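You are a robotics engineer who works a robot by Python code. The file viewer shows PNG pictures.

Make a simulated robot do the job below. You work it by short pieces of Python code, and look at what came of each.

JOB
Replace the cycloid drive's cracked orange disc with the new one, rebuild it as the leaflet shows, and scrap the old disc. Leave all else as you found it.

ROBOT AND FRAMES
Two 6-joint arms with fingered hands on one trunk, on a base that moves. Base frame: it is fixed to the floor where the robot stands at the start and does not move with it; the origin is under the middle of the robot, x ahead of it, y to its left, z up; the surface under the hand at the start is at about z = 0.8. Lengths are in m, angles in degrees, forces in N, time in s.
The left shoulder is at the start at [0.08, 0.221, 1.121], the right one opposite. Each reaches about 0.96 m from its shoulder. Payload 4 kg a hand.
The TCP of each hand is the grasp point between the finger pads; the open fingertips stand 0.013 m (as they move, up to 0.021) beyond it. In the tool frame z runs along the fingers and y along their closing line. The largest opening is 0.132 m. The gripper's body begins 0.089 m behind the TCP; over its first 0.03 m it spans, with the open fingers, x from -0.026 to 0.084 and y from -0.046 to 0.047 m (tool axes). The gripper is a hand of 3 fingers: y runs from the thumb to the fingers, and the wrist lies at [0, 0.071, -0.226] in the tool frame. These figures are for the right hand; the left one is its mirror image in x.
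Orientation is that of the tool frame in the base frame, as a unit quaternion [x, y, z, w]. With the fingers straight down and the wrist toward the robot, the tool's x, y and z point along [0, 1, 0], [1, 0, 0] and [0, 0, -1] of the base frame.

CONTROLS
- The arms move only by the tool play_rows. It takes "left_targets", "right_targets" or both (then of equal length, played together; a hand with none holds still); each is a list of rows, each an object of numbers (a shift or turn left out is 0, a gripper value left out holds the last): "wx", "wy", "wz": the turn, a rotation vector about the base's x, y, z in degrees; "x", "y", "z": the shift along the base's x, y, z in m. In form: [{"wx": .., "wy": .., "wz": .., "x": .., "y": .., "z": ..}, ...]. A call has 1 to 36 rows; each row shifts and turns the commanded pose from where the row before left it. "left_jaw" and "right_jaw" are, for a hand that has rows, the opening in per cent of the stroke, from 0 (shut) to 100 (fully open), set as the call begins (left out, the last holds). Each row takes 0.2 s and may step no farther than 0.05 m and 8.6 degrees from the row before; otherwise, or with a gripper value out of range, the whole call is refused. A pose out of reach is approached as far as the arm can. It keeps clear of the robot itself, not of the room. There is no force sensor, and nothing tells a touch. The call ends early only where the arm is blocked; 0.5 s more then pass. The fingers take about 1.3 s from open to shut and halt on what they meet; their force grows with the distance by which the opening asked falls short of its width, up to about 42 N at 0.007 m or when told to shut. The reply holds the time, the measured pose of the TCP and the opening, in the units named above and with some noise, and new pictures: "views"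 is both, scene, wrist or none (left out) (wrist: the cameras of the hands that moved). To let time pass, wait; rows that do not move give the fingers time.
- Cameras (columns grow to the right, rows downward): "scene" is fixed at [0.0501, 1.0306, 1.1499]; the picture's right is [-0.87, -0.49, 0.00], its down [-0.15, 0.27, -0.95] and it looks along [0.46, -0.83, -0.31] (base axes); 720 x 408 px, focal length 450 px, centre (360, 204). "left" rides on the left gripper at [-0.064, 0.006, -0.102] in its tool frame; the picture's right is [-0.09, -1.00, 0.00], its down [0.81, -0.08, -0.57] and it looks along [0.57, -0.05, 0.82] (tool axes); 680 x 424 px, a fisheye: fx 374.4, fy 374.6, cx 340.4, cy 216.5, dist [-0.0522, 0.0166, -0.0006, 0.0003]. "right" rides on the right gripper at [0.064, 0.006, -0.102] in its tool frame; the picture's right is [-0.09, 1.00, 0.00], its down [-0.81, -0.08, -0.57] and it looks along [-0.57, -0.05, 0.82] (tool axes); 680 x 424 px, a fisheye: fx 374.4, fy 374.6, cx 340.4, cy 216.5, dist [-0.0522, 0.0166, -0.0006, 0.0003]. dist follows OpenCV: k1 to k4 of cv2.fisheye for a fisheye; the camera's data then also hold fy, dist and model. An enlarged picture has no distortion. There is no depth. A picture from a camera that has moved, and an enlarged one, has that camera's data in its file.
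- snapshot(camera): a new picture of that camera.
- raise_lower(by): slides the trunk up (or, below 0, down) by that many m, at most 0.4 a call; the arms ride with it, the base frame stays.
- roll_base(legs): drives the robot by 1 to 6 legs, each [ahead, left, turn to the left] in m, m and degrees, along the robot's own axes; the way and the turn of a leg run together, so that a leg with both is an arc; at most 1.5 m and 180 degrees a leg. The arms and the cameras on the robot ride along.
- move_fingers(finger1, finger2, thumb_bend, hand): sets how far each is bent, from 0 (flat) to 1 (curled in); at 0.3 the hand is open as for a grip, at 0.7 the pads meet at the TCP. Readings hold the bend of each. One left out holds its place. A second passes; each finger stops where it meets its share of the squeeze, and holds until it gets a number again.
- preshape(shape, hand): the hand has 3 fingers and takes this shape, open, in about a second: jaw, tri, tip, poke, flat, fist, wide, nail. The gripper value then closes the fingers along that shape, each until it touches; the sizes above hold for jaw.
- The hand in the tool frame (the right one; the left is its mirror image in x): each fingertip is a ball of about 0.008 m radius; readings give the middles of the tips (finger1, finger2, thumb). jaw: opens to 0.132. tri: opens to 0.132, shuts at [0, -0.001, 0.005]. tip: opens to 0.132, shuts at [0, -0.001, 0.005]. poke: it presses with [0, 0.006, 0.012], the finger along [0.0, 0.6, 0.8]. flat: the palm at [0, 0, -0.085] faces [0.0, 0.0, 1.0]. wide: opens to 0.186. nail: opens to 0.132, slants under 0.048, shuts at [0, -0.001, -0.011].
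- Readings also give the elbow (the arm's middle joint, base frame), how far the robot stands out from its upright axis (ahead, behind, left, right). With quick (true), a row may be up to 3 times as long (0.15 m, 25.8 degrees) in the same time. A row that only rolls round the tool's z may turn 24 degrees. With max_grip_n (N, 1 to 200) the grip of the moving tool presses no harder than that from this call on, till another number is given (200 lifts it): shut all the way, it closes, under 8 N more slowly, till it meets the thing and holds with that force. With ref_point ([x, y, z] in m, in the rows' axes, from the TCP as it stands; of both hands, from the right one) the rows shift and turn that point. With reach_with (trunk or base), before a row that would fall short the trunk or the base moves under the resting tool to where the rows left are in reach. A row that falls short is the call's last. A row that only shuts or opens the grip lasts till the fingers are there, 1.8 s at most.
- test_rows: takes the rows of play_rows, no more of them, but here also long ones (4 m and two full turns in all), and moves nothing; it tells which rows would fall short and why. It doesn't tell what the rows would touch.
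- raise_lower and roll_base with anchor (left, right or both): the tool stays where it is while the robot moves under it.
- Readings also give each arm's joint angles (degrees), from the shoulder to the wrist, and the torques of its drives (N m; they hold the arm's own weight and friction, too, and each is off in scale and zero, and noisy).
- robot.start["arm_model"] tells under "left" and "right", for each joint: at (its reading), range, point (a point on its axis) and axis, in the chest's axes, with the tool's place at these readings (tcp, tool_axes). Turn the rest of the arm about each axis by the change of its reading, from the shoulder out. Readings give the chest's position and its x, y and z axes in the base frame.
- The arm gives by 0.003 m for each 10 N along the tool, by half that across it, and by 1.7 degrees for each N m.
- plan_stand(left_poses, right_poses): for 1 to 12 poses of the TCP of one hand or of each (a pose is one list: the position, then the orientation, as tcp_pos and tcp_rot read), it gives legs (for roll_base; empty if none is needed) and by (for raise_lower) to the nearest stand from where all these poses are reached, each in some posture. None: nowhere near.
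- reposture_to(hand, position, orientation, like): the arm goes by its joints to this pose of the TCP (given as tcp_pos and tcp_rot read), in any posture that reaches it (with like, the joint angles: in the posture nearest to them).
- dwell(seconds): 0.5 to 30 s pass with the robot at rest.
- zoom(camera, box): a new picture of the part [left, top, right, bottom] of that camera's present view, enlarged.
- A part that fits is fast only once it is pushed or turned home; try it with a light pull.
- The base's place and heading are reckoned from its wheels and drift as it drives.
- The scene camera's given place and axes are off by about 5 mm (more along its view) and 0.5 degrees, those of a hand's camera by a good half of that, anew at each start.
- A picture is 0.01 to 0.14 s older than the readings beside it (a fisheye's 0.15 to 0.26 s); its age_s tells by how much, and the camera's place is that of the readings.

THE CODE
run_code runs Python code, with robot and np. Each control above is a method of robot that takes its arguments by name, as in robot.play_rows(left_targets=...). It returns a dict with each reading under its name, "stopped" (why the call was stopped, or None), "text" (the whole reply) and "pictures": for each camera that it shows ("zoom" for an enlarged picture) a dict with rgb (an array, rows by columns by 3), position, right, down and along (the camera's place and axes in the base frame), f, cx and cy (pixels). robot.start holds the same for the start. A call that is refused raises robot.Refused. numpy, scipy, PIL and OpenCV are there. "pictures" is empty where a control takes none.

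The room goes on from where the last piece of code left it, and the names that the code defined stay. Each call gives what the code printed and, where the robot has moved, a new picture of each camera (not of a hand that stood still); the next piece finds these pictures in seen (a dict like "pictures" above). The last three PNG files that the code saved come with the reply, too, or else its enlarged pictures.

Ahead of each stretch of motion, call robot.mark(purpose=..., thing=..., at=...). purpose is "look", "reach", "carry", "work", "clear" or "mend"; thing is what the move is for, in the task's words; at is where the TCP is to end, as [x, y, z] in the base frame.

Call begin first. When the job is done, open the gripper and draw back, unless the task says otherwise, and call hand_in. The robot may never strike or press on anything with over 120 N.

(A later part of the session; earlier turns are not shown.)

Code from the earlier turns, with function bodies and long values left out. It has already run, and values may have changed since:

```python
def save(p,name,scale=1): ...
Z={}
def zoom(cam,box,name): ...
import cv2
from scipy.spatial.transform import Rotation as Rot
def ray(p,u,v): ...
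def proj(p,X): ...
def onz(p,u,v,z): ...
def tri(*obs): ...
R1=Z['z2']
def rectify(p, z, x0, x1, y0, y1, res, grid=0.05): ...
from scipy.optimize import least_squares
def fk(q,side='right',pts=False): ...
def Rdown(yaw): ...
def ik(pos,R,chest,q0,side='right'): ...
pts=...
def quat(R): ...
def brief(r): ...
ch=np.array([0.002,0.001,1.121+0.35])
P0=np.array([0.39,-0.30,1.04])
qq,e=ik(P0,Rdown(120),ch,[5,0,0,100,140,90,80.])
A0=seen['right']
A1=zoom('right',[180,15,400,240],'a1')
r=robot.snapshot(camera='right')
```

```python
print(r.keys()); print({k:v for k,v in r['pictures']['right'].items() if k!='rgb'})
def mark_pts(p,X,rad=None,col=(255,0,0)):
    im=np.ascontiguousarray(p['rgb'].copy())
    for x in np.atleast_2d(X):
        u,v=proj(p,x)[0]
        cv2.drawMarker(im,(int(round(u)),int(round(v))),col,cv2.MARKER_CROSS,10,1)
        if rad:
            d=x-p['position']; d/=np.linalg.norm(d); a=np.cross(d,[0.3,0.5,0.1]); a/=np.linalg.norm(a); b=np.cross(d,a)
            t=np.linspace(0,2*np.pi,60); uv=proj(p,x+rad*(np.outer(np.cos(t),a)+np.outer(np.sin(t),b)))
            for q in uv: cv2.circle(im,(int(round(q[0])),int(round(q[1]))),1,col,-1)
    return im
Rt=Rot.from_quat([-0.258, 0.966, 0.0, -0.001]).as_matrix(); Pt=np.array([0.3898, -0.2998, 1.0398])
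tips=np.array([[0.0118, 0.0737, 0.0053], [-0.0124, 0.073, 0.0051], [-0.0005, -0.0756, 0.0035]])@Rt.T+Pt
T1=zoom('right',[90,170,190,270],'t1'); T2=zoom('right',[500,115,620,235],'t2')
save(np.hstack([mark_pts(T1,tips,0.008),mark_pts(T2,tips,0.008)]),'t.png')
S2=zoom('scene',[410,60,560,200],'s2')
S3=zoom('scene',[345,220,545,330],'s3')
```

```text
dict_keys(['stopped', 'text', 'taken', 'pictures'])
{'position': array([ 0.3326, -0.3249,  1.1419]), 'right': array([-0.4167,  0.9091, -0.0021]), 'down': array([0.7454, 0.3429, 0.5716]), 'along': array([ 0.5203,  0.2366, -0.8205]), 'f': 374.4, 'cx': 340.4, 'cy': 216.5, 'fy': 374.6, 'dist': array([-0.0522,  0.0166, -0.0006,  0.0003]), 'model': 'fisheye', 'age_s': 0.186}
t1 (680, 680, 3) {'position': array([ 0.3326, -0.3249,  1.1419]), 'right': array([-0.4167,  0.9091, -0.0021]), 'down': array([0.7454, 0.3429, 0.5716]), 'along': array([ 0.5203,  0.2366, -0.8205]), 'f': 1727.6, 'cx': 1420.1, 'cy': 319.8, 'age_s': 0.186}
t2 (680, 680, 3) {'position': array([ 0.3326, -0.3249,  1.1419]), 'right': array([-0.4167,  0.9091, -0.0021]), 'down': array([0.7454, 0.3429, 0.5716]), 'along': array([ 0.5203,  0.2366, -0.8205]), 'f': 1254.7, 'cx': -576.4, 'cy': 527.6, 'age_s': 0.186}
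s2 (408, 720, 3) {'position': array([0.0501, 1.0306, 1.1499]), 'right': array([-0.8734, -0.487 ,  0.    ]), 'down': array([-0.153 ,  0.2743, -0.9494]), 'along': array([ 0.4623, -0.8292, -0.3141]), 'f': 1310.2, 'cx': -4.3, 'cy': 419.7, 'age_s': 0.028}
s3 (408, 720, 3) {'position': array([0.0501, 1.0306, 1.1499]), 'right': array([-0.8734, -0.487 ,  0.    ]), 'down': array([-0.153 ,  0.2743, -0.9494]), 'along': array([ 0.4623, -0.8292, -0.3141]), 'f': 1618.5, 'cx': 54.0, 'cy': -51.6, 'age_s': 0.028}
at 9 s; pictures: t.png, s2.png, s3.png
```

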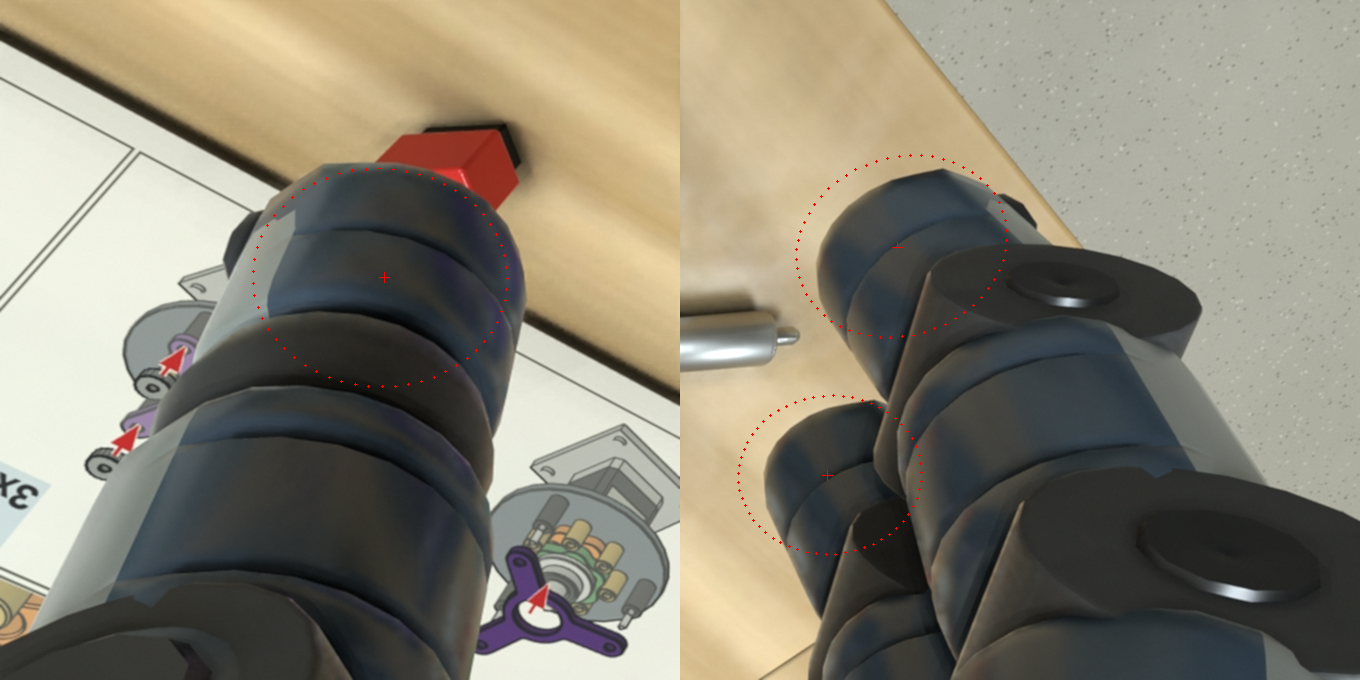

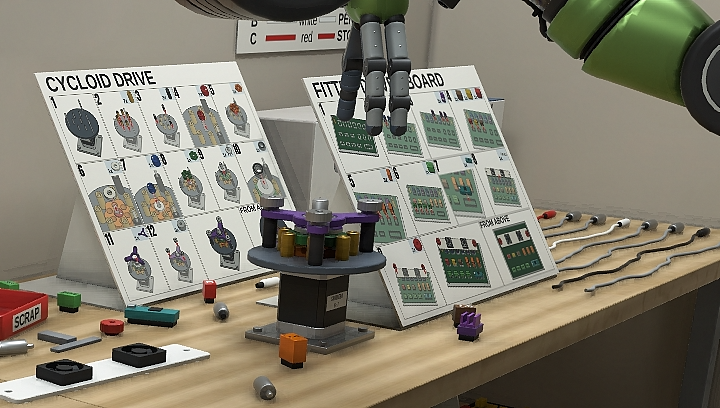

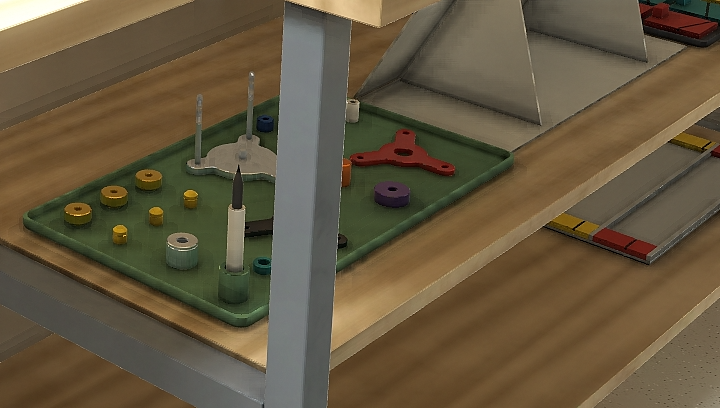

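```python
from scipy.ndimage import map_coordinates, gaussian_filter1d
def fit_circle(p,c,r,w=0.0012,arc=None,it=3,sign=0,n=120,fixr=False,ret=False):
    c=np.array(c,float); img=p['rgb'].astype(float)
    th=np.linspace(0,2*np.pi,n,endpoint=False)
    if arc is not None:
        th=np.concatenate([np.radians(np.linspace(a,b,max(4,int(n*(b-a)/360)))) for a,b in arc])
    for k in range(it):
        rr=r+np.linspace(-w,w,61)
        P=np.stack([c[0]+np.outer(np.cos(th),rr),c[1]+np.outer(np.sin(th),rr),np.full((len(th),61),c[2])],-1)
        uv=proj(p,P.reshape(-1,3))
        I=np.stack([map_coordinates(img[...,j],[uv[:,1],uv[:,0]],order=1,mode='nearest') for j in range(3)],-1).reshape(len(th),61,3)
        G=gaussian_filter1d(I,1.5,axis=1,order=1)
        g=np.linalg.norm(G,axis=2) if sign==0 else np.maximum(0,sign*G.sum(2))
        j=g[:,2:-2].argmax(1)+2; st=g[np.arange(len(th)),j]
        E=P[np.arange(len(th)),j,:2]
        wt=np.clip(st/ (np.median(st)+1e-9),0,1)
        def f(x): return wt*(np.hypot(E[:,0]-x[0],E[:,1]-x[1])-(r if fixr else x[2]))*1000
        s=least_squares(f,[c[0],c[1],r],loss='cauchy',f_scale=0.12,x_scale=1e-3)
        c[:2]=s.x[:2]; r=r if fixr else s.x[2]; w=max(w*0.6,0.0005)
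    inl=float(np.mean(np.abs(s.fun)<0.2))
    return c,r,inl
def draw_circ(p,circs,im=None,col=(255,0,0)):
    if im is None: im=np.ascontiguousarray(p['rgb'].copy())
    t=np.linspace(0,2*np.pi,48,endpoint=False)
    for c,r in circs:
        uv=proj(p,np.array(c)+r*np.stack([np.cos(t),np.sin(t),0*t],1))
        for q in uv:
            if np.all(np.abs(q)<5000): cv2.circle(im,(int(round(q[0])),int(round(q[1]))),1,col,-1)
        u,v=proj(p,c)[0]
        if abs(u)<5000 and abs(v)<5000: cv2.drawMarker(im,(int(round(u)),int(round(v))),col,cv2.MARKER_CROSS,8,1)
    return im
OBS=[]  # (picture, kind, name, center on plane, radius)
def addc(p,name,u,v,z,r,kind='hand',**kw):
    c,rr,inl=fit_circle(p,onz(p,u,v,z),r,**kw); print(name,c,round(rr,5),inl)
    OBS.append((p,kind,name,c,rr)); return c,rr
cs=[addc(A1,'nA',565,500,0.94,0.0125,w=0.002,sign=0),addc(A1,'nB',181,624,0.94,0.0125,w=0.002),addc(A1,'nC',168,199,0.94,0.0125,w=0.002),addc(A1,'sh',306,467,0.945,0.007,w=0.002)]
cs2=[addc(R1,'nA',328,168,0.94,0.0125,w=0.002),addc(R1,'nB',466,401,0.94,0.0125,w=0.002),addc(R1,'sh',323,371,0.945,0.007,w=0.002)]
save(np.hstack([draw_circ(A1,cs),draw_circ(R1,cs2)]),'t.png')
S4=zoom('scene',[440,124,502,160],'s4')
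S5=zoom('scene',[460,75,522,110],'s5')
```

```text
nA [ 0.4232 -0.2669  0.94  ] 0.01273 0.7916666666666666
nB [ 0.4984 -0.3426  0.94  ] 0.01344 0.7583333333333333
nC [ 0.3955 -0.3704  0.94  ] 0.01282 0.8166666666666667
sh [ 0.4386 -0.3267  0.945 ] 0.00787 0.8
nA [ 0.4253 -0.2673  0.94  ] 0.01257 0.7333333333333333
nB [ 0.4988 -0.3412  0.94  ] 0.01314 0.75
sh [ 0.4401 -0.3254  0.945 ] 0.00776 0.6833333333333333
s4 (408, 720, 3) {'position': array([0.0501, 1.0306, 1.1499]), 'right': array([-0.8734, -0.487 ,  0.    ]), 'down': array([-0.153 ,  0.2743, -0.9494]), 'along': array([ 0.4623, -0.8292, -0.3141]), 'f': 5095.3, 'cx': -898.0, 'cy': 906.7, 'age_s': 0.028}
s5 (408, 720, 3) {'position': array([0.0501, 1.0306, 1.1499]), 'right': array([-0.8734, -0.487 ,  0.    ]), 'down': array([-0.153 ,  0.2743, -0.9494]), 'along': array([ 0.4623, -0.8292, -0.3141]), 'f': 5221.0, 'cx': -1161.3, 'cy': 1498.8, 'age_s': 0.028}
at 9 s; pictures: t.png, s4.png, s5.png
```

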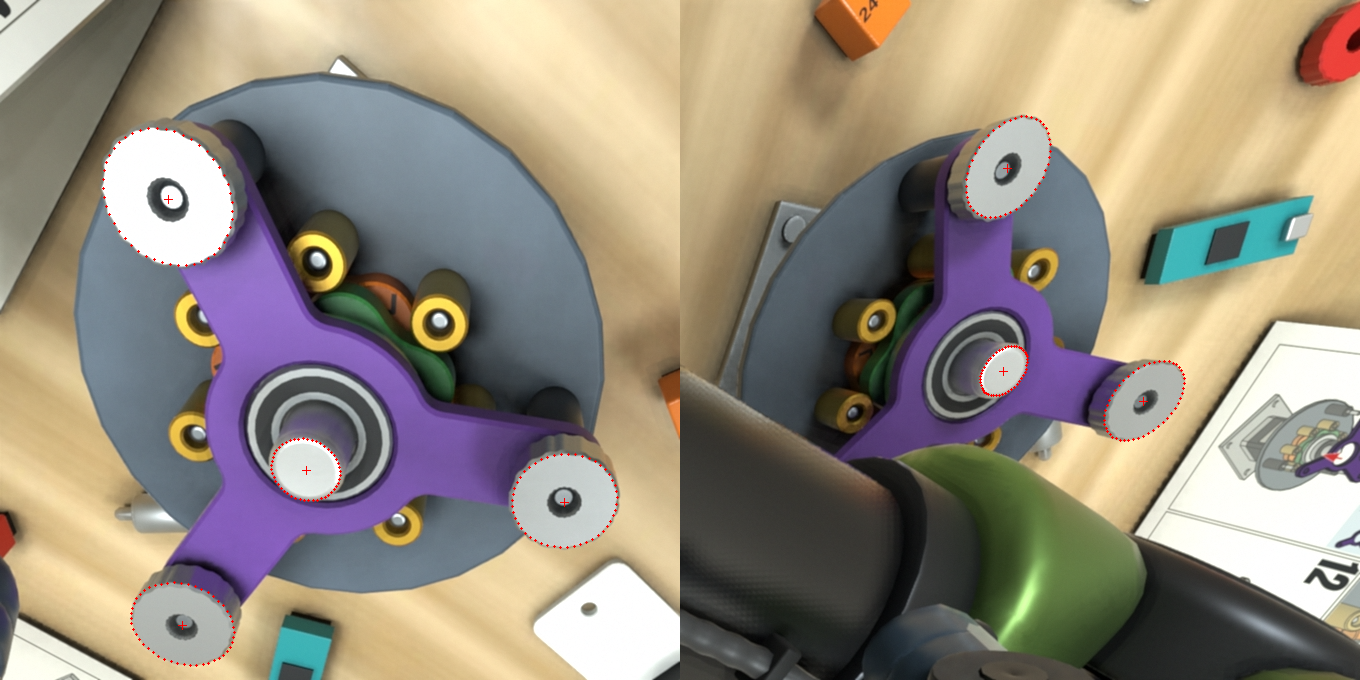

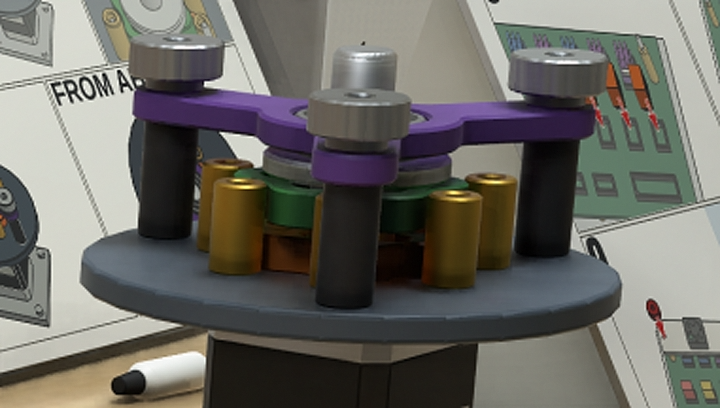

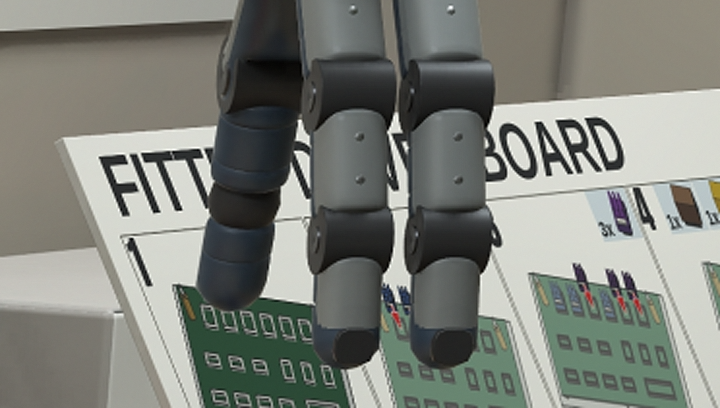

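```python
def camR(p):
    M=np.stack([p['right'],p['down'],p['along']],1).astype(float)
    U,_,Vt=np.linalg.svd(M); return U@Vt
CAL=dict(hand=np.zeros(6),scene=np.zeros(6))
def kind_of(p): return 'scene' if abs(p['position'][1]-1.0306)<1e-3 else 'hand'
def cor(p,d=None):
    if p.get('cor'): return p
    d=CAL[kind_of(p)] if d is None else d
    R=camR(p); R2=R@Rot.from_rotvec(d[3:]).as_matrix()
    q=dict(p); q['position']=np.array(p['position'])+R@d[:3]; q['right'],q['down'],q['along']=R2.T; q['cor']=True; q['raw']=p
    return q
BO=[]   # dict(p, name, dir(cam frame), sig)
KNOWN={}
def ob(p,name,u,v,sig=0.0002):
    p=p.get('raw',p)
    o,d=ray(p,u,v); BO.append(dict(pos=np.array(p['position']),R=camR(p),kind=kind_of(p),name=name,d=camR(p).T@d,sig=sig,key=tuple(np.round(np.r_[p['position'],p['along']],4))))
def obX(p,name,X,sig=0.0002):
    u,v=proj(p,X)[0]; ob(p,name,u,v,sig)
PT={}
def bundle(extra=None,verbose=True):
    names=sorted({o['name'] for o in BO}); keys=sorted({o['key'] for o in BO if o['kind']=='hand'})
    for n in names:
        if n not in PT:
            if n in KNOWN: PT[n]=KNOWN[n][0].copy(); continue
            A=np.eye(3)*1e-6; b=1e-6*np.array([.44,-.32,.9])
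            for o in BO:
                if o['name']==n:
                    d=o['R']@o['d']; M=np.eye(3)-np.outer(d,d); A+=M; b+=M@o['pos']
            PT[n]=np.linalg.solve(A,b)
    x0=np.r_[CAL['hand'],CAL['scene'],np.zeros(6*len(keys)),np.concatenate([PT[n] for n in names])]
    ni={n:i for i,n in enumerate(names)}; ki={k:i for i,k in enumerate(keys)}
    pos=np.array([o['pos'] for o in BO]); Rs=np.array([o['R'] for o in BO]); ds=np.array([o['d'] for o in BO]); sg=np.array([o['sig'] for o in BO])
    ish=np.array([o['kind']=='hand' for o in BO]); kk=np.array([ki.get(o['key'],0) for o in BO]); nn=np.array([ni[o['name']] for o in BO])
    def f(x,parts=False):
        K=x[12:12+6*len(keys)].reshape(-1,6); X=x[12+6*len(keys):].reshape(-1,3)
        D=np.where(ish[:,None],x[:6]+K[kk],x[6:12])
        o=pos+np.einsum('nij,nj->ni',Rs,D[:,:3]); d=np.einsum('nij,nj->ni',Rs,Rot.from_rotvec(D[:,3:]).apply(ds))
        e=np.cross(X[nn]-o,d)
        if parts: return e
        res=[(e/sg[:,None]).ravel(),x[:3]/0.002,x[3:6]/np.radians(0.25),x[6:9]/np.array([.004,.004,.008]),x[9:12]/np.radians(0.45),(K[:,:3]/0.00025).ravel(),(K[:,3:]/np.radians(0.06)).ravel()]
        for n,(P,s) in KNOWN.items():
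            if n in ni: res.append((X[ni[n]]-P)/s)
        if extra: res.append(np.array(extra({n:X[i] for n,i in ni.items()})))
        return np.concatenate(res)
    s=least_squares(f,x0,x_scale=1e-3,loss='soft_l1',f_scale=2.0)
    x=s.x; CAL['hand']=x[:6].copy(); CAL['scene']=x[6:12].copy()
    X=x[12+6*len(keys):].reshape(-1,3)
    for n,i in ni.items(): PT[n]=X[i].copy()
    sd=np.sqrt(np.diag(np.linalg.pinv(s.jac.T@s.jac)))
    if verbose:
        print('hand mm',x[:3]*1e3,'deg',np.degrees(x[3:6]),'sd',sd[:3]*1e3,np.degrees(sd[3:6])); print('scene mm',x[6:9]*1e3,'deg',np.degrees(x[9:12]))
        e=np.linalg.norm(f(x,True),axis=1)*1e3; SD=sd[12+6*len(keys):].reshape(-1,3)*1e3
        for n,i in ni.items(): print(n,X[i],'sd',SD[i].round(2),'res',e[nn==i].round(2))
for p,kind,name,c,rr in OBS: obX(p,name,c)
for n,(u,v) in dict(nA=(360,95),nB=(177,41),nC=(558,53),sh=(364,49.5)).items(): ob(S4,n,u,v,0.0004)
for i,(u,v) in enumerate([(443,338),(346,338),(231,279)]):
    KNOWN['tip%d'%i]=(tips[i],0.0007); ob(S5,'tip%d'%i,u,v,0.0004)
ob(T1,'tip2',384+14,278-4,0.0008); ob(T2,'tip0',897-680+20,244+12,0.0008); ob(T2,'tip1',828-680+24,476+8,0.0008)
def ex1(P):
    c=(P['nA']+P['nB']+P['nC'])/3
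    r=[np.linalg.norm(P[a][:2]-P[b][:2]) for a,b in(('nA','nB'),('nB','nC'),('nC','nA'))]
    return [(P['nA'][2]-P['nB'][2])/2e-4,(P['nA'][2]-P['nC'][2])/2e-4,(r[0]-r[1])/4e-4,(r[0]-r[2])/4e-4,(c[0]-P['sh'][0])/4e-4,(c[1]-P['sh'][1])/4e-4]
bundle(ex1)
A3=zoom('right',[235,180,455,400],'a3')
S6=zoom('scene',[345,150,465,205],'s6')
```

```text
hand mm [-0.869  -0.5121  1.8671] deg [-0.2174  0.203   0.0095] sd [0.7216 0.806  0.8304] [0.1689 0.1586 0.158 ]
scene mm [-4.8912 -1.6271 -1.3157] deg [ 0.4123 -0.3799 -0.1883]
nA [ 0.4202 -0.2693  0.9477] sd [0.53 0.49 0.71] res [0.11 0.05 0.22]
nB [ 0.4923 -0.3413  0.9476] sd [0.8  0.73 0.74] res [0.05 0.02 0.22]
nC [ 0.3941 -0.3679  0.9477] sd [0.54 0.61 0.73] res [0.1 0.4]
sh [ 0.4358 -0.3262  0.9511] sd [0.6  0.57 0.75] res [0.08 0.06 0.11]
tip0 [ 0.3433 -0.2415  1.0348] sd [0.48 0.61 0.5 ] res [0.13 0.35]
tip1 [ 0.3636 -0.2301  1.0349] sd [0.49 0.63 0.49] res [0.34 1.12]
tip2 [ 0.4275 -0.3646  1.036 ] sd [0.56 0.66 0.53] res [0.11 0.93]
a3 (680, 680, 3) {'position': array([ 0.3326, -0.3249,  1.1419]), 'right': array([-0.4167,  0.9091, -0.0021]), 'down': array([0.7454, 0.3429, 0.5716]), 'along': array([ 0.5203,  0.2366, -0.8205]), 'f': 1008.0, 'cx': 324.6, 'cy': 106.6, 'age_s': 0.186}
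s6 (408, 720, 3) {'position': array([0.0501, 1.0306, 1.1499]), 'right': array([-0.8734, -0.487 ,  0.    ]), 'down': array([-0.153 ,  0.2743, -0.9494]), 'along': array([ 0.4623, -0.8292, -0.3141]), 'f': 2697.5, 'cx': 90.0, 'cy': 363.0, 'age_s': 0.028}
at 9 s; pictures: a3.png, s6.png
```

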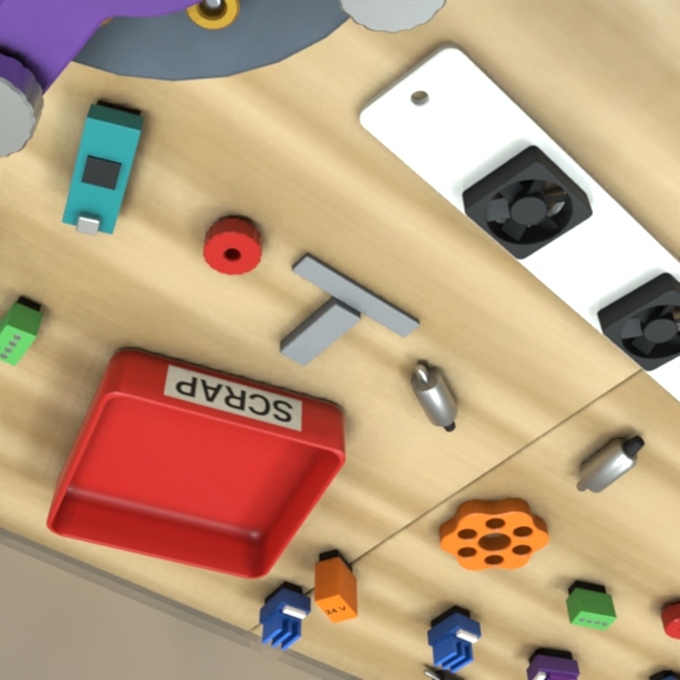

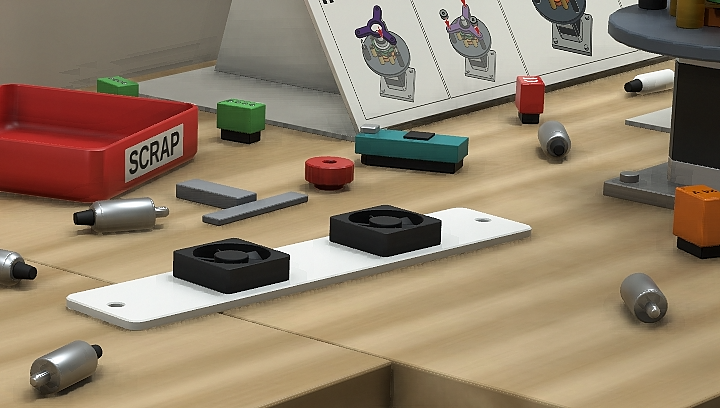

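```python
for n,a,s in [('hole',(420,97),(483,219)),('cap',(232,254),(329,160)),('chip',(100,172),(420,133.5)),('fan1',(531,210),(385,217)),('fan2',(660,328),(231,253))]:
    ob(A3,n,*a,0.0005); ob(S6,n,*s,0.0006)
ob(R1,'chip',546,242,0.0006)
ob(A3,'newd',494,541,0.0006); ob(Z['z5'],'newd',328,162,0.0005)
bundle(ex1)
A4=zoom('right',[330,0,600,270],'a4')
zt=PT['hole'][2]-0.003
im=rectify(cor(A4),zt,0.25,0.65,-0.35,0.15,0.0005)
save(im,'r1.png')
S7=zoom('scene',[335,160,535,232],'s7')
save(rectify(cor(S7),zt,0.22,0.72,-0.45,0.25,0.0006),'r2.png')
```

```text
hand mm [-0.8395 -0.2067  2.0101] deg [-0.1393  0.1707  0.0467] sd [0.61   0.6398 0.7731] [0.1182 0.1416 0.1458]
scene mm [-4.3009 -1.861  -1.7366] deg [ 0.3957 -0.4046 -0.2   ]
cap [ 0.6278 -0.2345  0.8166] sd [1.43 1.21 1.48] res [0.12 0.18]
chip [ 0.6045 -0.301   0.8203] sd [1.33 1.04 1.45] res [0.07 0.05 0.14]
fan1 [ 0.5501 -0.1306  0.8194] sd [1.15 1.27 1.38] res [0.39 0.55]
fan2 [ 0.587  -0.0388  0.8186] sd [1.36 1.65 1.45] res [0.22 0.31]
hole [ 0.5253 -0.1951  0.8072] sd [1.03 1.06 1.39] res [0.01 0.01]
nA [ 0.4203 -0.2694  0.9476] sd [0.51 0.47 0.71] res [0.11 0.03 0.32]
nB [ 0.4924 -0.3414  0.9475] sd [0.78 0.69 0.74] res [0.06 0.01 0.24]
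nC [ 0.3941 -0.3679  0.9476] sd [0.51 0.6  0.72] res [0.09 0.38]
newd [ 0.7745 -0.0167  0.8125] sd [2.19 2.06 1.74] res [0.68 0.45]
sh [ 0.4358 -0.3262  0.9511] sd [0.59 0.54 0.75] res [0.08 0.06 0.09]
tip0 [ 0.3433 -0.2415  1.0348] sd [0.46 0.61 0.5 ] res [0.07 0.53]
tip1 [ 0.3636 -0.2302  1.0349] sd [0.48 0.63 0.49] res [0.4  1.28]
tip2 [ 0.4275 -0.3645  1.036 ] sd [0.55 0.65 0.53] res [0.12 0.92]
a4 (680, 680, 3) {'position': array([ 0.3326, -0.3249,  1.1419]), 'right': array([-0.4167,  0.9091, -0.0021]), 'down': array([0.7454, 0.3429, 0.5716]), 'along': array([ 0.5203,  0.2366, -0.8205]), 'f': 635.8, 'cx': 20.3, 'cy': 558.0, 'age_s': 0.186}
s7 (408, 720, 3) {'position': array([0.0501, 1.0306, 1.1499]), 'right': array([-0.8734, -0.487 ,  0.    ]), 'down': array([-0.153 ,  0.2743, -0.9494]), 'along': array([ 0.4623, -0.8292, -0.3141]), 'f': 1618.5, 'cx': 90.0, 'cy': 232.8, 'age_s': 0.028}
at 9 s; pictures: r1.png, s7.png, r2.png
```

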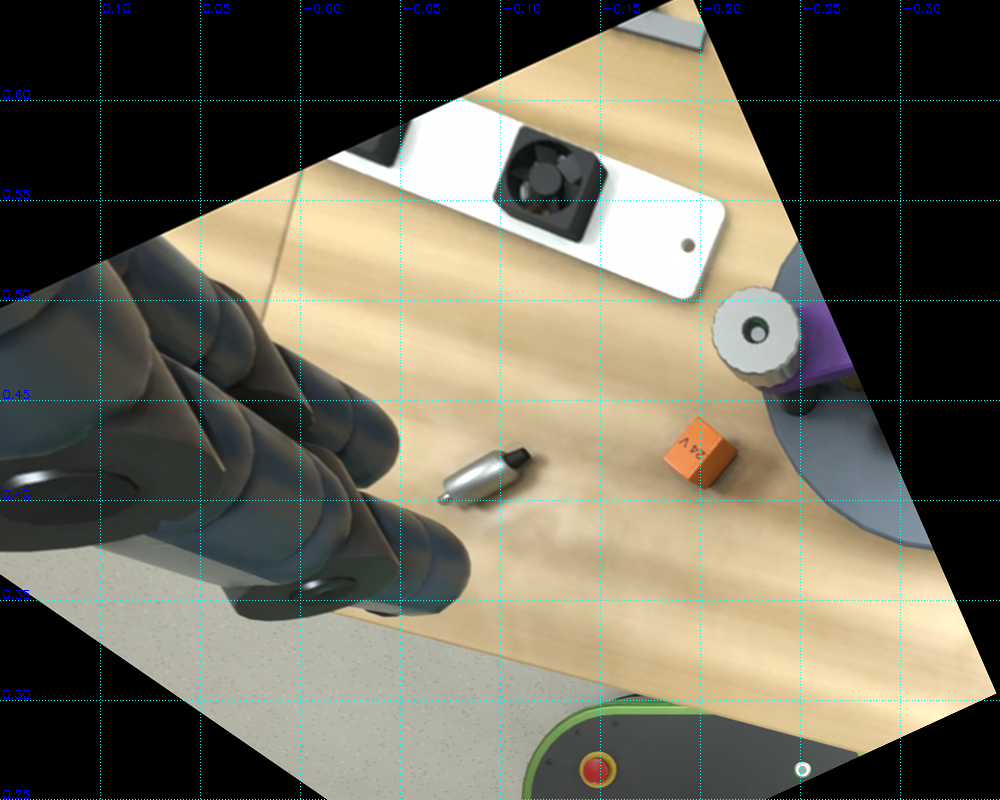

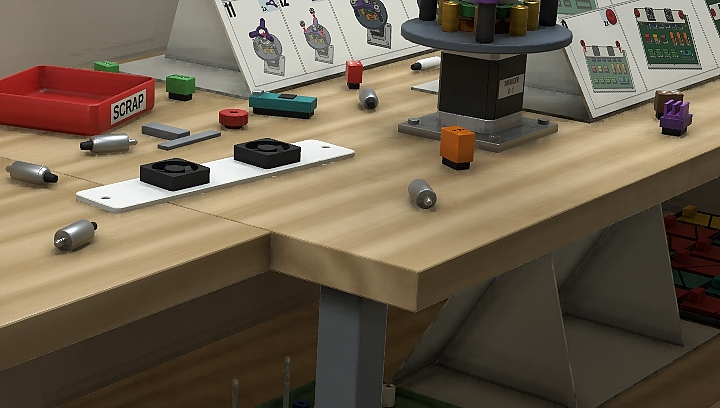

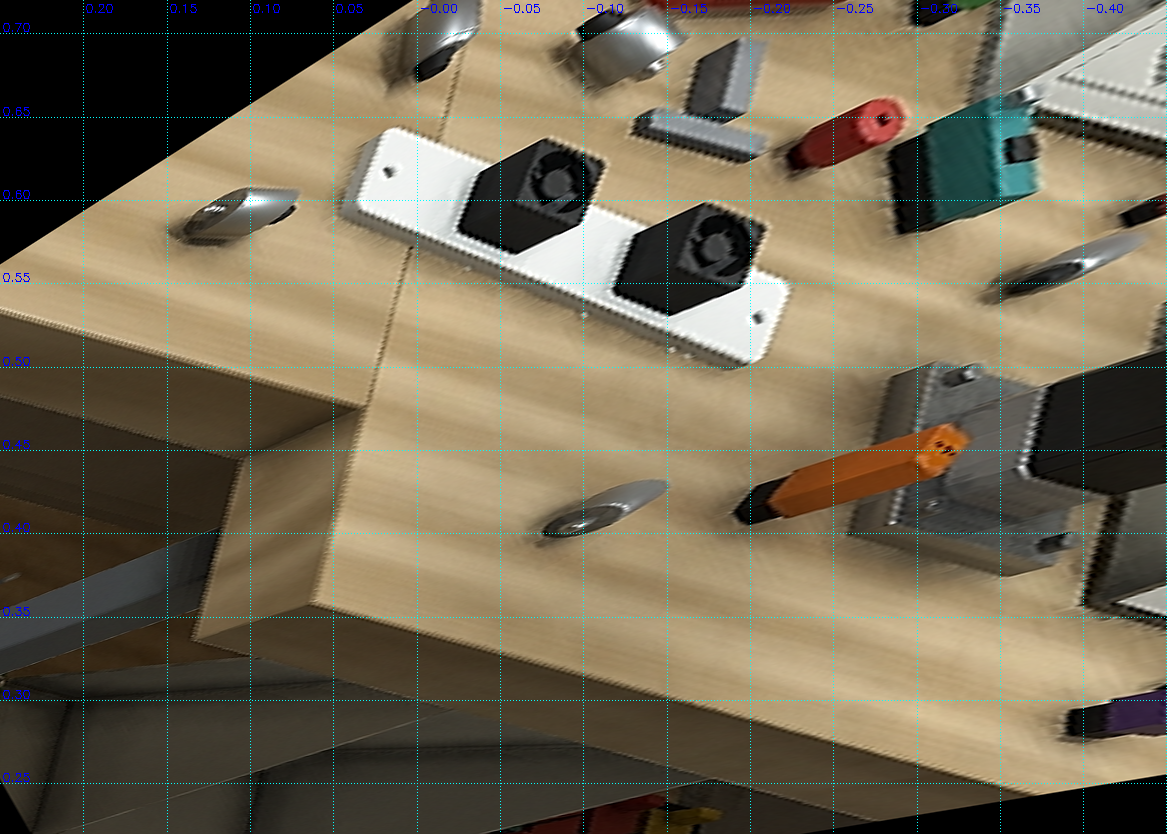

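```python
from scipy.spatial.transform import Slerp
ST=dict(p=P0.copy(),R=Rdown(120),r=None,q=[3.9,-9.6,0,135.8,147.1,99.5,42.7])
def asR(a): return Rdown(a) if np.isscalar(a) else np.array(a)
def plan(wps,v=0.03,w=6.0,blend=0.03,acc=0.008,vend=None):
    # wps: list of (pos, yaw|R|None); rounded polyline, eased speed; returns list of poses
    Ps=[ST['p']]; Rs=[ST['R']]
    for P,a in wps: Ps.append(np.array(P,float)); Rs.append(Rs[-1] if a is None else asR(a))
    k=v/np.radians(w)
    L=[max(np.linalg.norm(Ps[i+1]-Ps[i]),k*Rot.from_matrix(Rs[i+1]@Rs[i].T).magnitude(),1e-6) for i in range(len(Ps)-1)]
    S=np.r_[0,np.cumsum(L)]; sl=Slerp(S,Rot.from_matrix(np.array(Rs))); Pa=np.array(Ps)
    lin=lambda s:np.array([np.interp(s,S,Pa[:,j]) for j in range(3)])
    def pose(s):
        P=lin(s)
        for i in range(1,len(Ps)-1):
            b=min(blend,L[i-1]*0.5,L[i]*0.5)
            if abs(s-S[i])<b:
                t=(s-S[i]+b)/(2*b); P=(1-t)**2*lin(S[i]-b)+2*t*(1-t)*Ps[i]+t*t*lin(S[i]+b)
        return P,sl(np.clip(s,0,S[-1])).as_matrix()
    n=1
    while True:
        i=np.arange(n); st=np.minimum(np.minimum((i+0.7)*acc,(n-i-0.3)*(acc if vend is None else vend)),v)
        if st.sum()>=S[-1]: break
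        n+=1
    ss=np.cumsum(st)*S[-1]/st.sum()
    return [pose(min(s,S[-1])) for s in ss]
def torows(poses):
    rows=[]; P,R=ST['p'],ST['R']
    for P2,R2 in poses:
        d=P2-P; w=np.degrees(Rot.from_matrix(R2@R.T).as_rotvec())
        rows.append(dict(x=float(d[0]),y=float(d[1]),z=float(d[2]),wx=float(w[0]),wy=float(w[1]),wz=float(w[2]))); P,R=P2,R2
    return rows
LOG=[]
def meas(r): return np.array(r['right_tcp_pos']),Rot.from_quat(r['right_tcp_rot']).as_matrix()
def report(r):
    ST['r']=r; ST['q']=r['right_joint angles']; P,R=meas(r); LOG.append((ST['p'].copy(),ST['R'].copy(),r))
    print('t',r['clock'],'stop',r['stopped'],'pos',P,'err mm',((P-ST['p'])*1e3).round(1),'rot err',np.degrees(Rot.from_matrix(R@ST['R'].T).as_rotvec()).round(2),'open',r['right_opening'],'bend',r['right_bend'],'\n   q',r['right_joint angles'],'tq',r['right_joint torques'],'chz',r['chest position'][2],'\n   tips',r['right_fingertips'])
def play(poses,jaw=None,grip=None,test=True,**kw):
    rows=torows(poses); assert len(rows)<=36,len(rows)
    if test:
        t=robot.test_rows(right_targets=rows)
        if 'short' in t['text'] and 'reach_with' not in kw and not t['text'].lower().startswith('no row'):
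            print(t['text'])
            if test!='warn': raise RuntimeError('test_rows')
    a=dict(right_targets=rows,**kw)
    if jaw is not None: a['right_jaw']=float(jaw)
    if grip is not None: a['max_grip_n']=float(grip)
    r=robot.play_rows(**a)
    ST['p'],ST['R']=poses[-1][0].copy(),poses[-1][1].copy()
    report(r); return r
def go(wps,jaw=None,grip=None,v=0.03,w=6.0,blend=0.03,acc=0.008,vend=None,**kw):
    return play(plan(wps,v,w,blend,acc,vend),jaw,grip,**kw)
def hold(n=1,jaw=None,grip=None): return play([(ST['p'],ST['R'])]*n,jaw,grip,test=False)
def pct(o): return 100*o/0.132
ps=plan([([0.4203,-0.2694,0.985],125)],acc=0.004)
print(len(ps)); t=robot.test_rows(right_targets=torows(ps)); print(t)
```

```text
8
{'stopped': None, 'text': 'every row is in reach\nright fingertips at the last pose, as now bent (base frame): [[0.368, -0.216, 0.98], [0.388, -0.202, 0.98], [0.463, -0.331, 0.981]]', 'every row is in reach': '', 'right fingertips at the last pose, as now bent (base frame)': [[0.368, -0.216, 0.98], [0.388, -0.202, 0.98], [0.463, -0.331, 0.981]], 'pictures': {}}
at 9 s; pictures: scene
```

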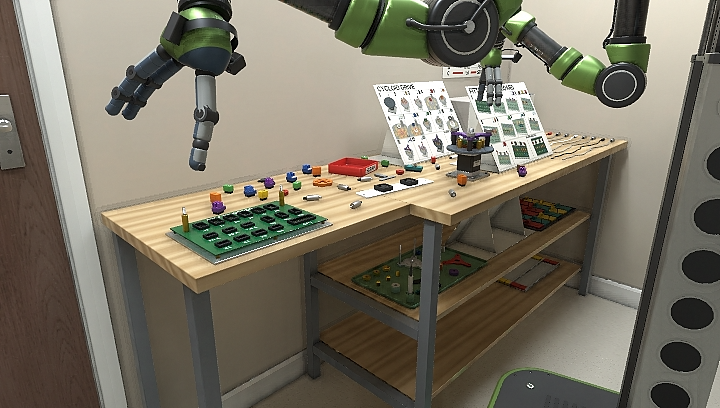

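```python
def play(poses,jaw=None,grip=None,test=True,**kw):
    rows=torows(poses); assert len(rows)<=36,len(rows)
    if test and 'reach_with' not in kw:
        t=robot.test_rows(right_targets=rows)
        if 'every row is in reach' not in t['text']:
            print(t['text'])
            if test!='warn': raise RuntimeError('test_rows')
    a=dict(right_targets=rows,**kw)
    if jaw is not None: a['right_jaw']=float(jaw)
    if grip is not None: a['max_grip_n']=float(grip)
    r=robot.play_rows(**a)
    ST['p'],ST['R']=poses[-1][0].copy(),poses[-1][1].copy()
    report(r); return r
def zq(cam,box):
    return robot.zoom(camera=cam,box=[float(b) for b in box])['pictures']['zoom']
def look(X,rad=0.03,cam='right'):
    # enlarged picture round a point, with corrected camera data
    p=cor(robot.snapshot(camera=cam)['pictures'][cam]); X=np.array(X,float)
    u,v=proj(p,X)[0]; h=p['f']*rad/np.linalg.norm(X-p['position'])
    H,W=p['rgb'].shape[:2]; hw=h*(720/408 if cam=='scene' else 1)
    box=[max(0,u-hw),max(0,v-h),min(W,u+hw),min(H,v+h)]
    return cor(zq(cam,np.round(box)))
robot.mark(purpose='reach',thing='first nut',at=[0.4203,-0.2694,0.949])
r=go([([0.4203,-0.2694,0.985],130)],jaw=pct(0.042),acc=0.004)
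B1=look(PT['sh']+[0,0,-0.02],0.085); B2=look(PT['nA'],0.035); B3=look(PT['nA']+[0,0,0.01],0.045,'scene')
save(B1,'b1.png');save(B2,'b2.png');save(B3,'b3.png')
```

```text
t 11.5 stop None pos [ 0.4197 -0.2696  0.9849] err mm [-0.6 -0.2 -0.1] rot err [-0.18 -0.19 -0.01] open 0.0413 bend [0.58, 0.58, 0.58] 
   q [-0.9, -10.8, 0.0, 126.6, 150.0, 88.0, 44.5] tq [0.17, 2.69, 1.52, 8.01, -0.29, -0.24, 0.12] chz 1.4697 
   tips [[0.0114, 0.0288, 0.0051], [-0.0125, 0.0291, 0.0051], [-0.0004, -0.0291, 0.0036]]
at 11 s; pictures: scene, right, b1.png, b2.png, b3.png
```

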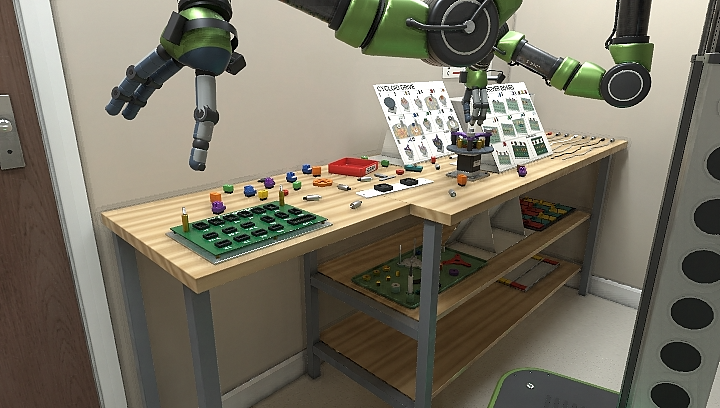

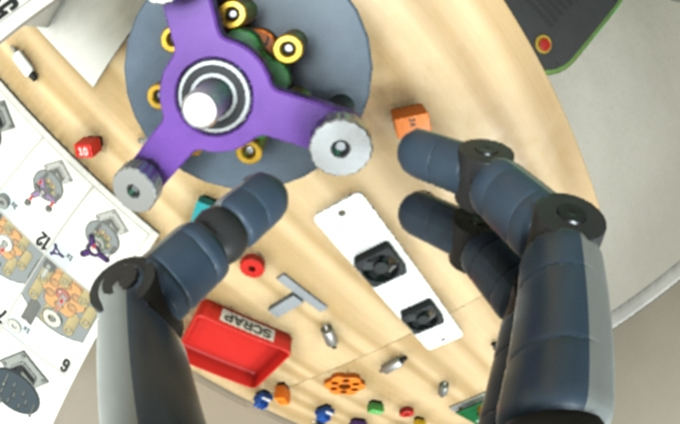

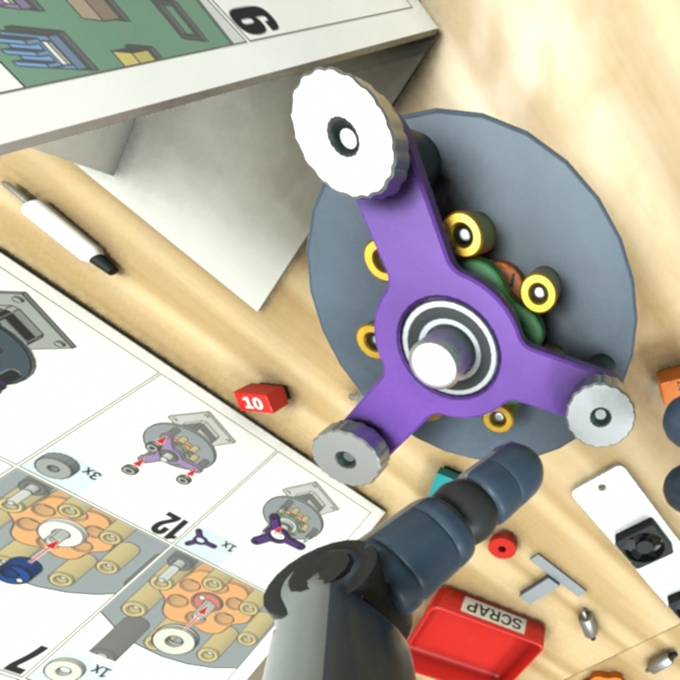

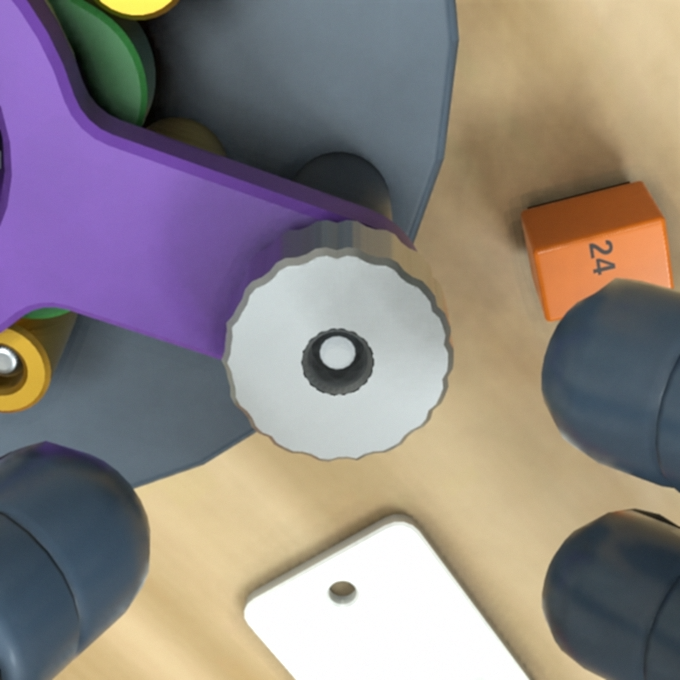

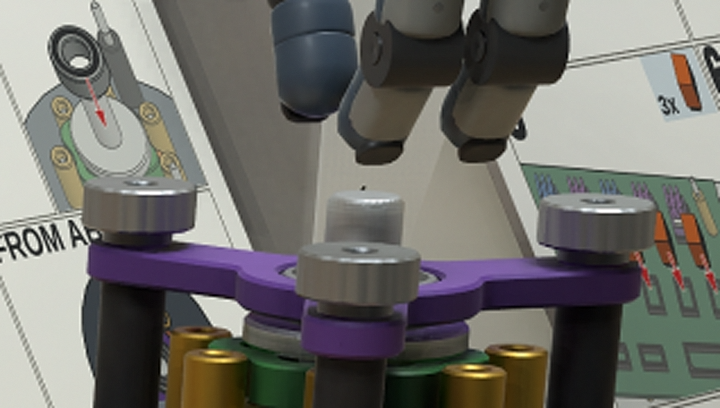

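```python
def auto(p,name,r,add=True,w=0.0015,sig=0.00015,**kw):
    c,rr,inl=fit_circle(p,PT[name],r,w=w,**kw)
    print(name,c,'d',((c-PT[name])*1e3).round(2),'r',round(rr*1e3,2),'inl',round(inl,2))
    if add: obX(p,name,c,sig)
    return c,rr
def tips_now():
    P,R=meas(ST['r']); return np.array(ST['r']['right_fingertips'])@R.T+P
cs=[auto(B1,n,r) for n,r in (('nB',0.0123),('nC',0.0123),('sh',0.0075))]
c2=[auto(B2,'nA',0.0122)]
ob(B2,'hole',342,591.5,0.0004); ob(B1,'cap',502,544,0.0006); ob(B1,'fan1',644,545,0.0006)
for n,(u,v) in dict(nA=(360,250),nB=(141,183),nC=(597,202)).items(): ob(B3,n,u,v,0.0004)
bundle(ex1)
B2=cor(B2['raw']); B3=cor(B3['raw'])
tp=tips_now()
save(np.hstack([draw_circ(B1,cs),draw_circ(B2,c2,mark_pts(B2,tp,0.008))]),'t.png'); save(mark_pts(B3,tp,0.008),'t2.png',1.5)
```

```text
nB [ 0.4913 -0.3411  0.9475] d [-1.02  0.25  0.  ] r 12.69 inl 0.68
nC [ 0.394  -0.3674  0.9476] d [-0.09  0.54  0.  ] r 12.12 inl 0.85
sh [ 0.4352 -0.3264  0.9511] d [-0.55 -0.17  0.  ] r 7.47 inl 0.74
nA [ 0.4203 -0.2695  0.9476] d [-0.06 -0.16  0.  ] r 12.08 inl 0.84
hand mm [-0.5482  0.0535  1.5258] deg [-0.1442  0.1088 -0.0247] sd [0.5361 0.5593 0.6423] [0.1127 0.1265 0.1411]
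scene mm [-6.1525 -1.1064 -5.5825] deg [ 0.3601 -0.3576 -0.2946]
cap [ 0.6284 -0.235   0.815 ] sd [1.34 1.09 1.42] res [0.65 0.59 2.96]
chip [ 0.6051 -0.3012  0.8193] sd [1.24 0.98 1.37] res [0.22 0.09 0.24]
fan1 [ 0.5506 -0.131   0.8179] sd [1.08 1.16 1.31] res [0.63 0.8  1.26]
fan2 [ 0.5876 -0.0384  0.8173] sd [1.31 1.5  1.37] res [0.24 0.35]
hole [ 0.5259 -0.195   0.8063] sd [0.92 0.91 1.31] res [0.31 0.39 0.39]
nA [ 0.4205 -0.2692  0.9473] sd [0.45 0.43 0.67] res [0.03 0.1  0.36 0.16 0.36]
nB [ 0.4926 -0.3414  0.9472] sd [0.69 0.65 0.7 ] res [0.12 0.04 0.35 0.08 0.15]
nC [ 0.3942 -0.368   0.9472] sd [0.46 0.55 0.67] res [0.23 0.38 0.08 0.36]
newd [ 0.7757 -0.0161  0.8109] sd [2.07 1.9  1.62] res [0.75 0.49]
sh [ 0.4359 -0.3264  0.9507] sd [0.53 0.51 0.73] res [0.08 0.16 0.17 0.14]
tip0 [ 0.3434 -0.2415  1.0348] sd [0.46 0.62 0.5 ] res [0.12 0.51]
tip1 [ 0.3637 -0.2301  1.0349] sd [0.46 0.63 0.49] res [0.33 1.25]
tip2 [ 0.4277 -0.3645  1.0359] sd [0.52 0.65 0.53] res [0.07 0.86]
at 11 s; pictures: t.png, t2.png
```

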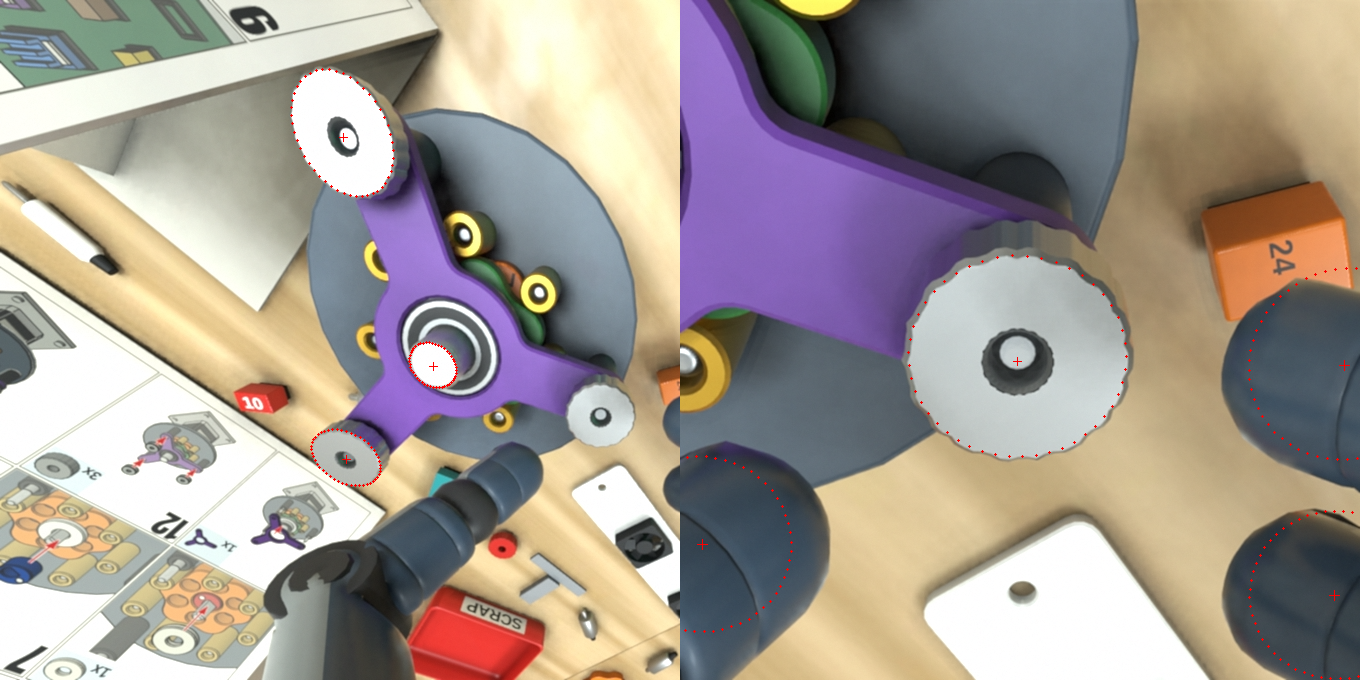

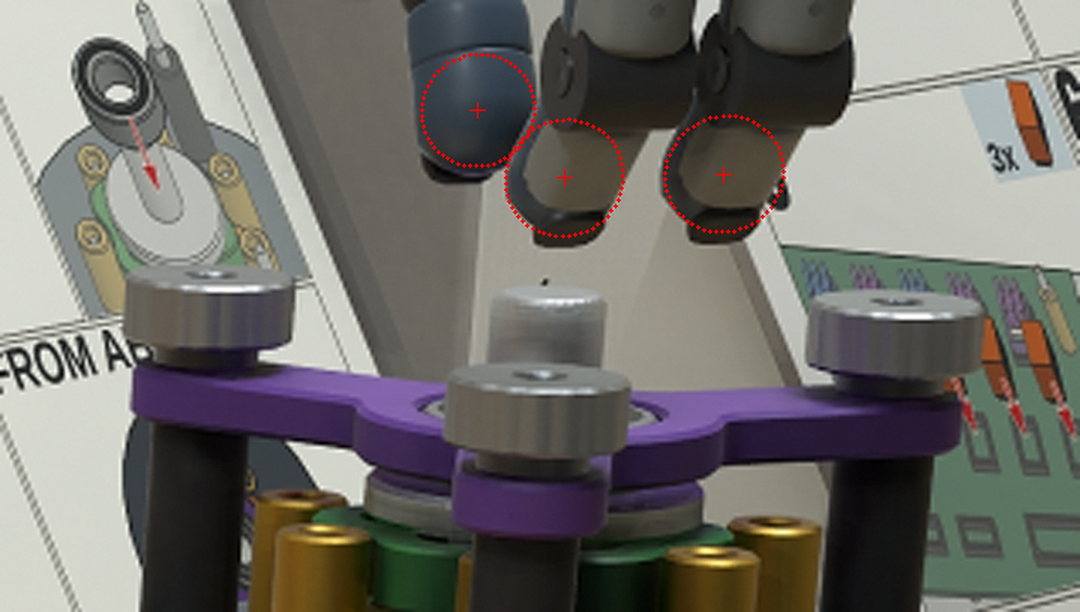

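```python
def tcp_for(c,z,yaw,dy=0.0,dx=0.0):
    R=Rdown(yaw); P=np.array([c[0],c[1],z])-dy*R[:,1]-dx*R[:,0]; return P
PA=tcp_for(PT['nA'],0.948,143,0.002,-0.0004)
r=go([(PA+[0,0,0.02],143),(PA,143)],acc=0.004,blend=0.01)
C1=look(PT['nA'],0.035); C1s=look(PT['nA'],0.035,'scene')
c=auto(C1,'nA',0.0121)
r=hold(1,jaw=0,grip=20)
C2=look(PT['nA'],0.035); C2s=look(PT['nA'],0.035,'scene')
c2=auto(C2,'nA',0.0121,add=False)
save(np.hstack([draw_circ(C1,[c]),draw_circ(C2,[c2],mark_pts(C2,tips_now(),0.008))]),'t.png'); save(np.hstack([C1s['rgb'],C2s['rgb']]),'t2.png')
```

```text
t 13.6 stop None pos [ 0.4223 -0.2711  0.9484] err mm [ 0.5 -0.3  0.4] rot err [-0.36 -0.05  0.23] open 0.0425 bend [0.57, 0.57, 0.57] 
   q [1.6, -13.7, 0.0, 123.0, 157.4, 75.8, 34.2] tq [-0.51, 2.23, 1.36, 7.73, -0.33, -0.33, 0.14] chz 1.4697 
   tips [[0.0114, 0.0288, 0.0051], [-0.0125, 0.0291, 0.0051], [-0.0002, -0.0296, 0.0044]]
nA [ 0.4207 -0.2684  0.9473] d [0.17 0.8  0.  ] r 12.13 inl 0.84
t 15.4 stop None pos [ 0.4228 -0.2712  0.9479] err mm [ 1.  -0.4 -0.1] rot err [-0.26  0.    0.23] open 0.0189 bend [0.65, 0.65, 0.65] 
   q [1.6, -13.7, 0.0, 122.9, 157.4, 75.7, 34.1] tq [0.54, 2.32, 1.38, 8.78, -0.31, -0.04, 0.03] chz 1.4697 
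   tips [[0.0115, 0.017, 0.0046], [-0.0119, 0.0169, 0.0047], [-0.0001, -0.0162, 0.0034]]
nA [ 0.4213 -0.2684  0.9473] d [0.85 0.84 0.  ] r 12.16 inl 0.76
at 15 s; pictures: scene, right, t.png, t2.png
```

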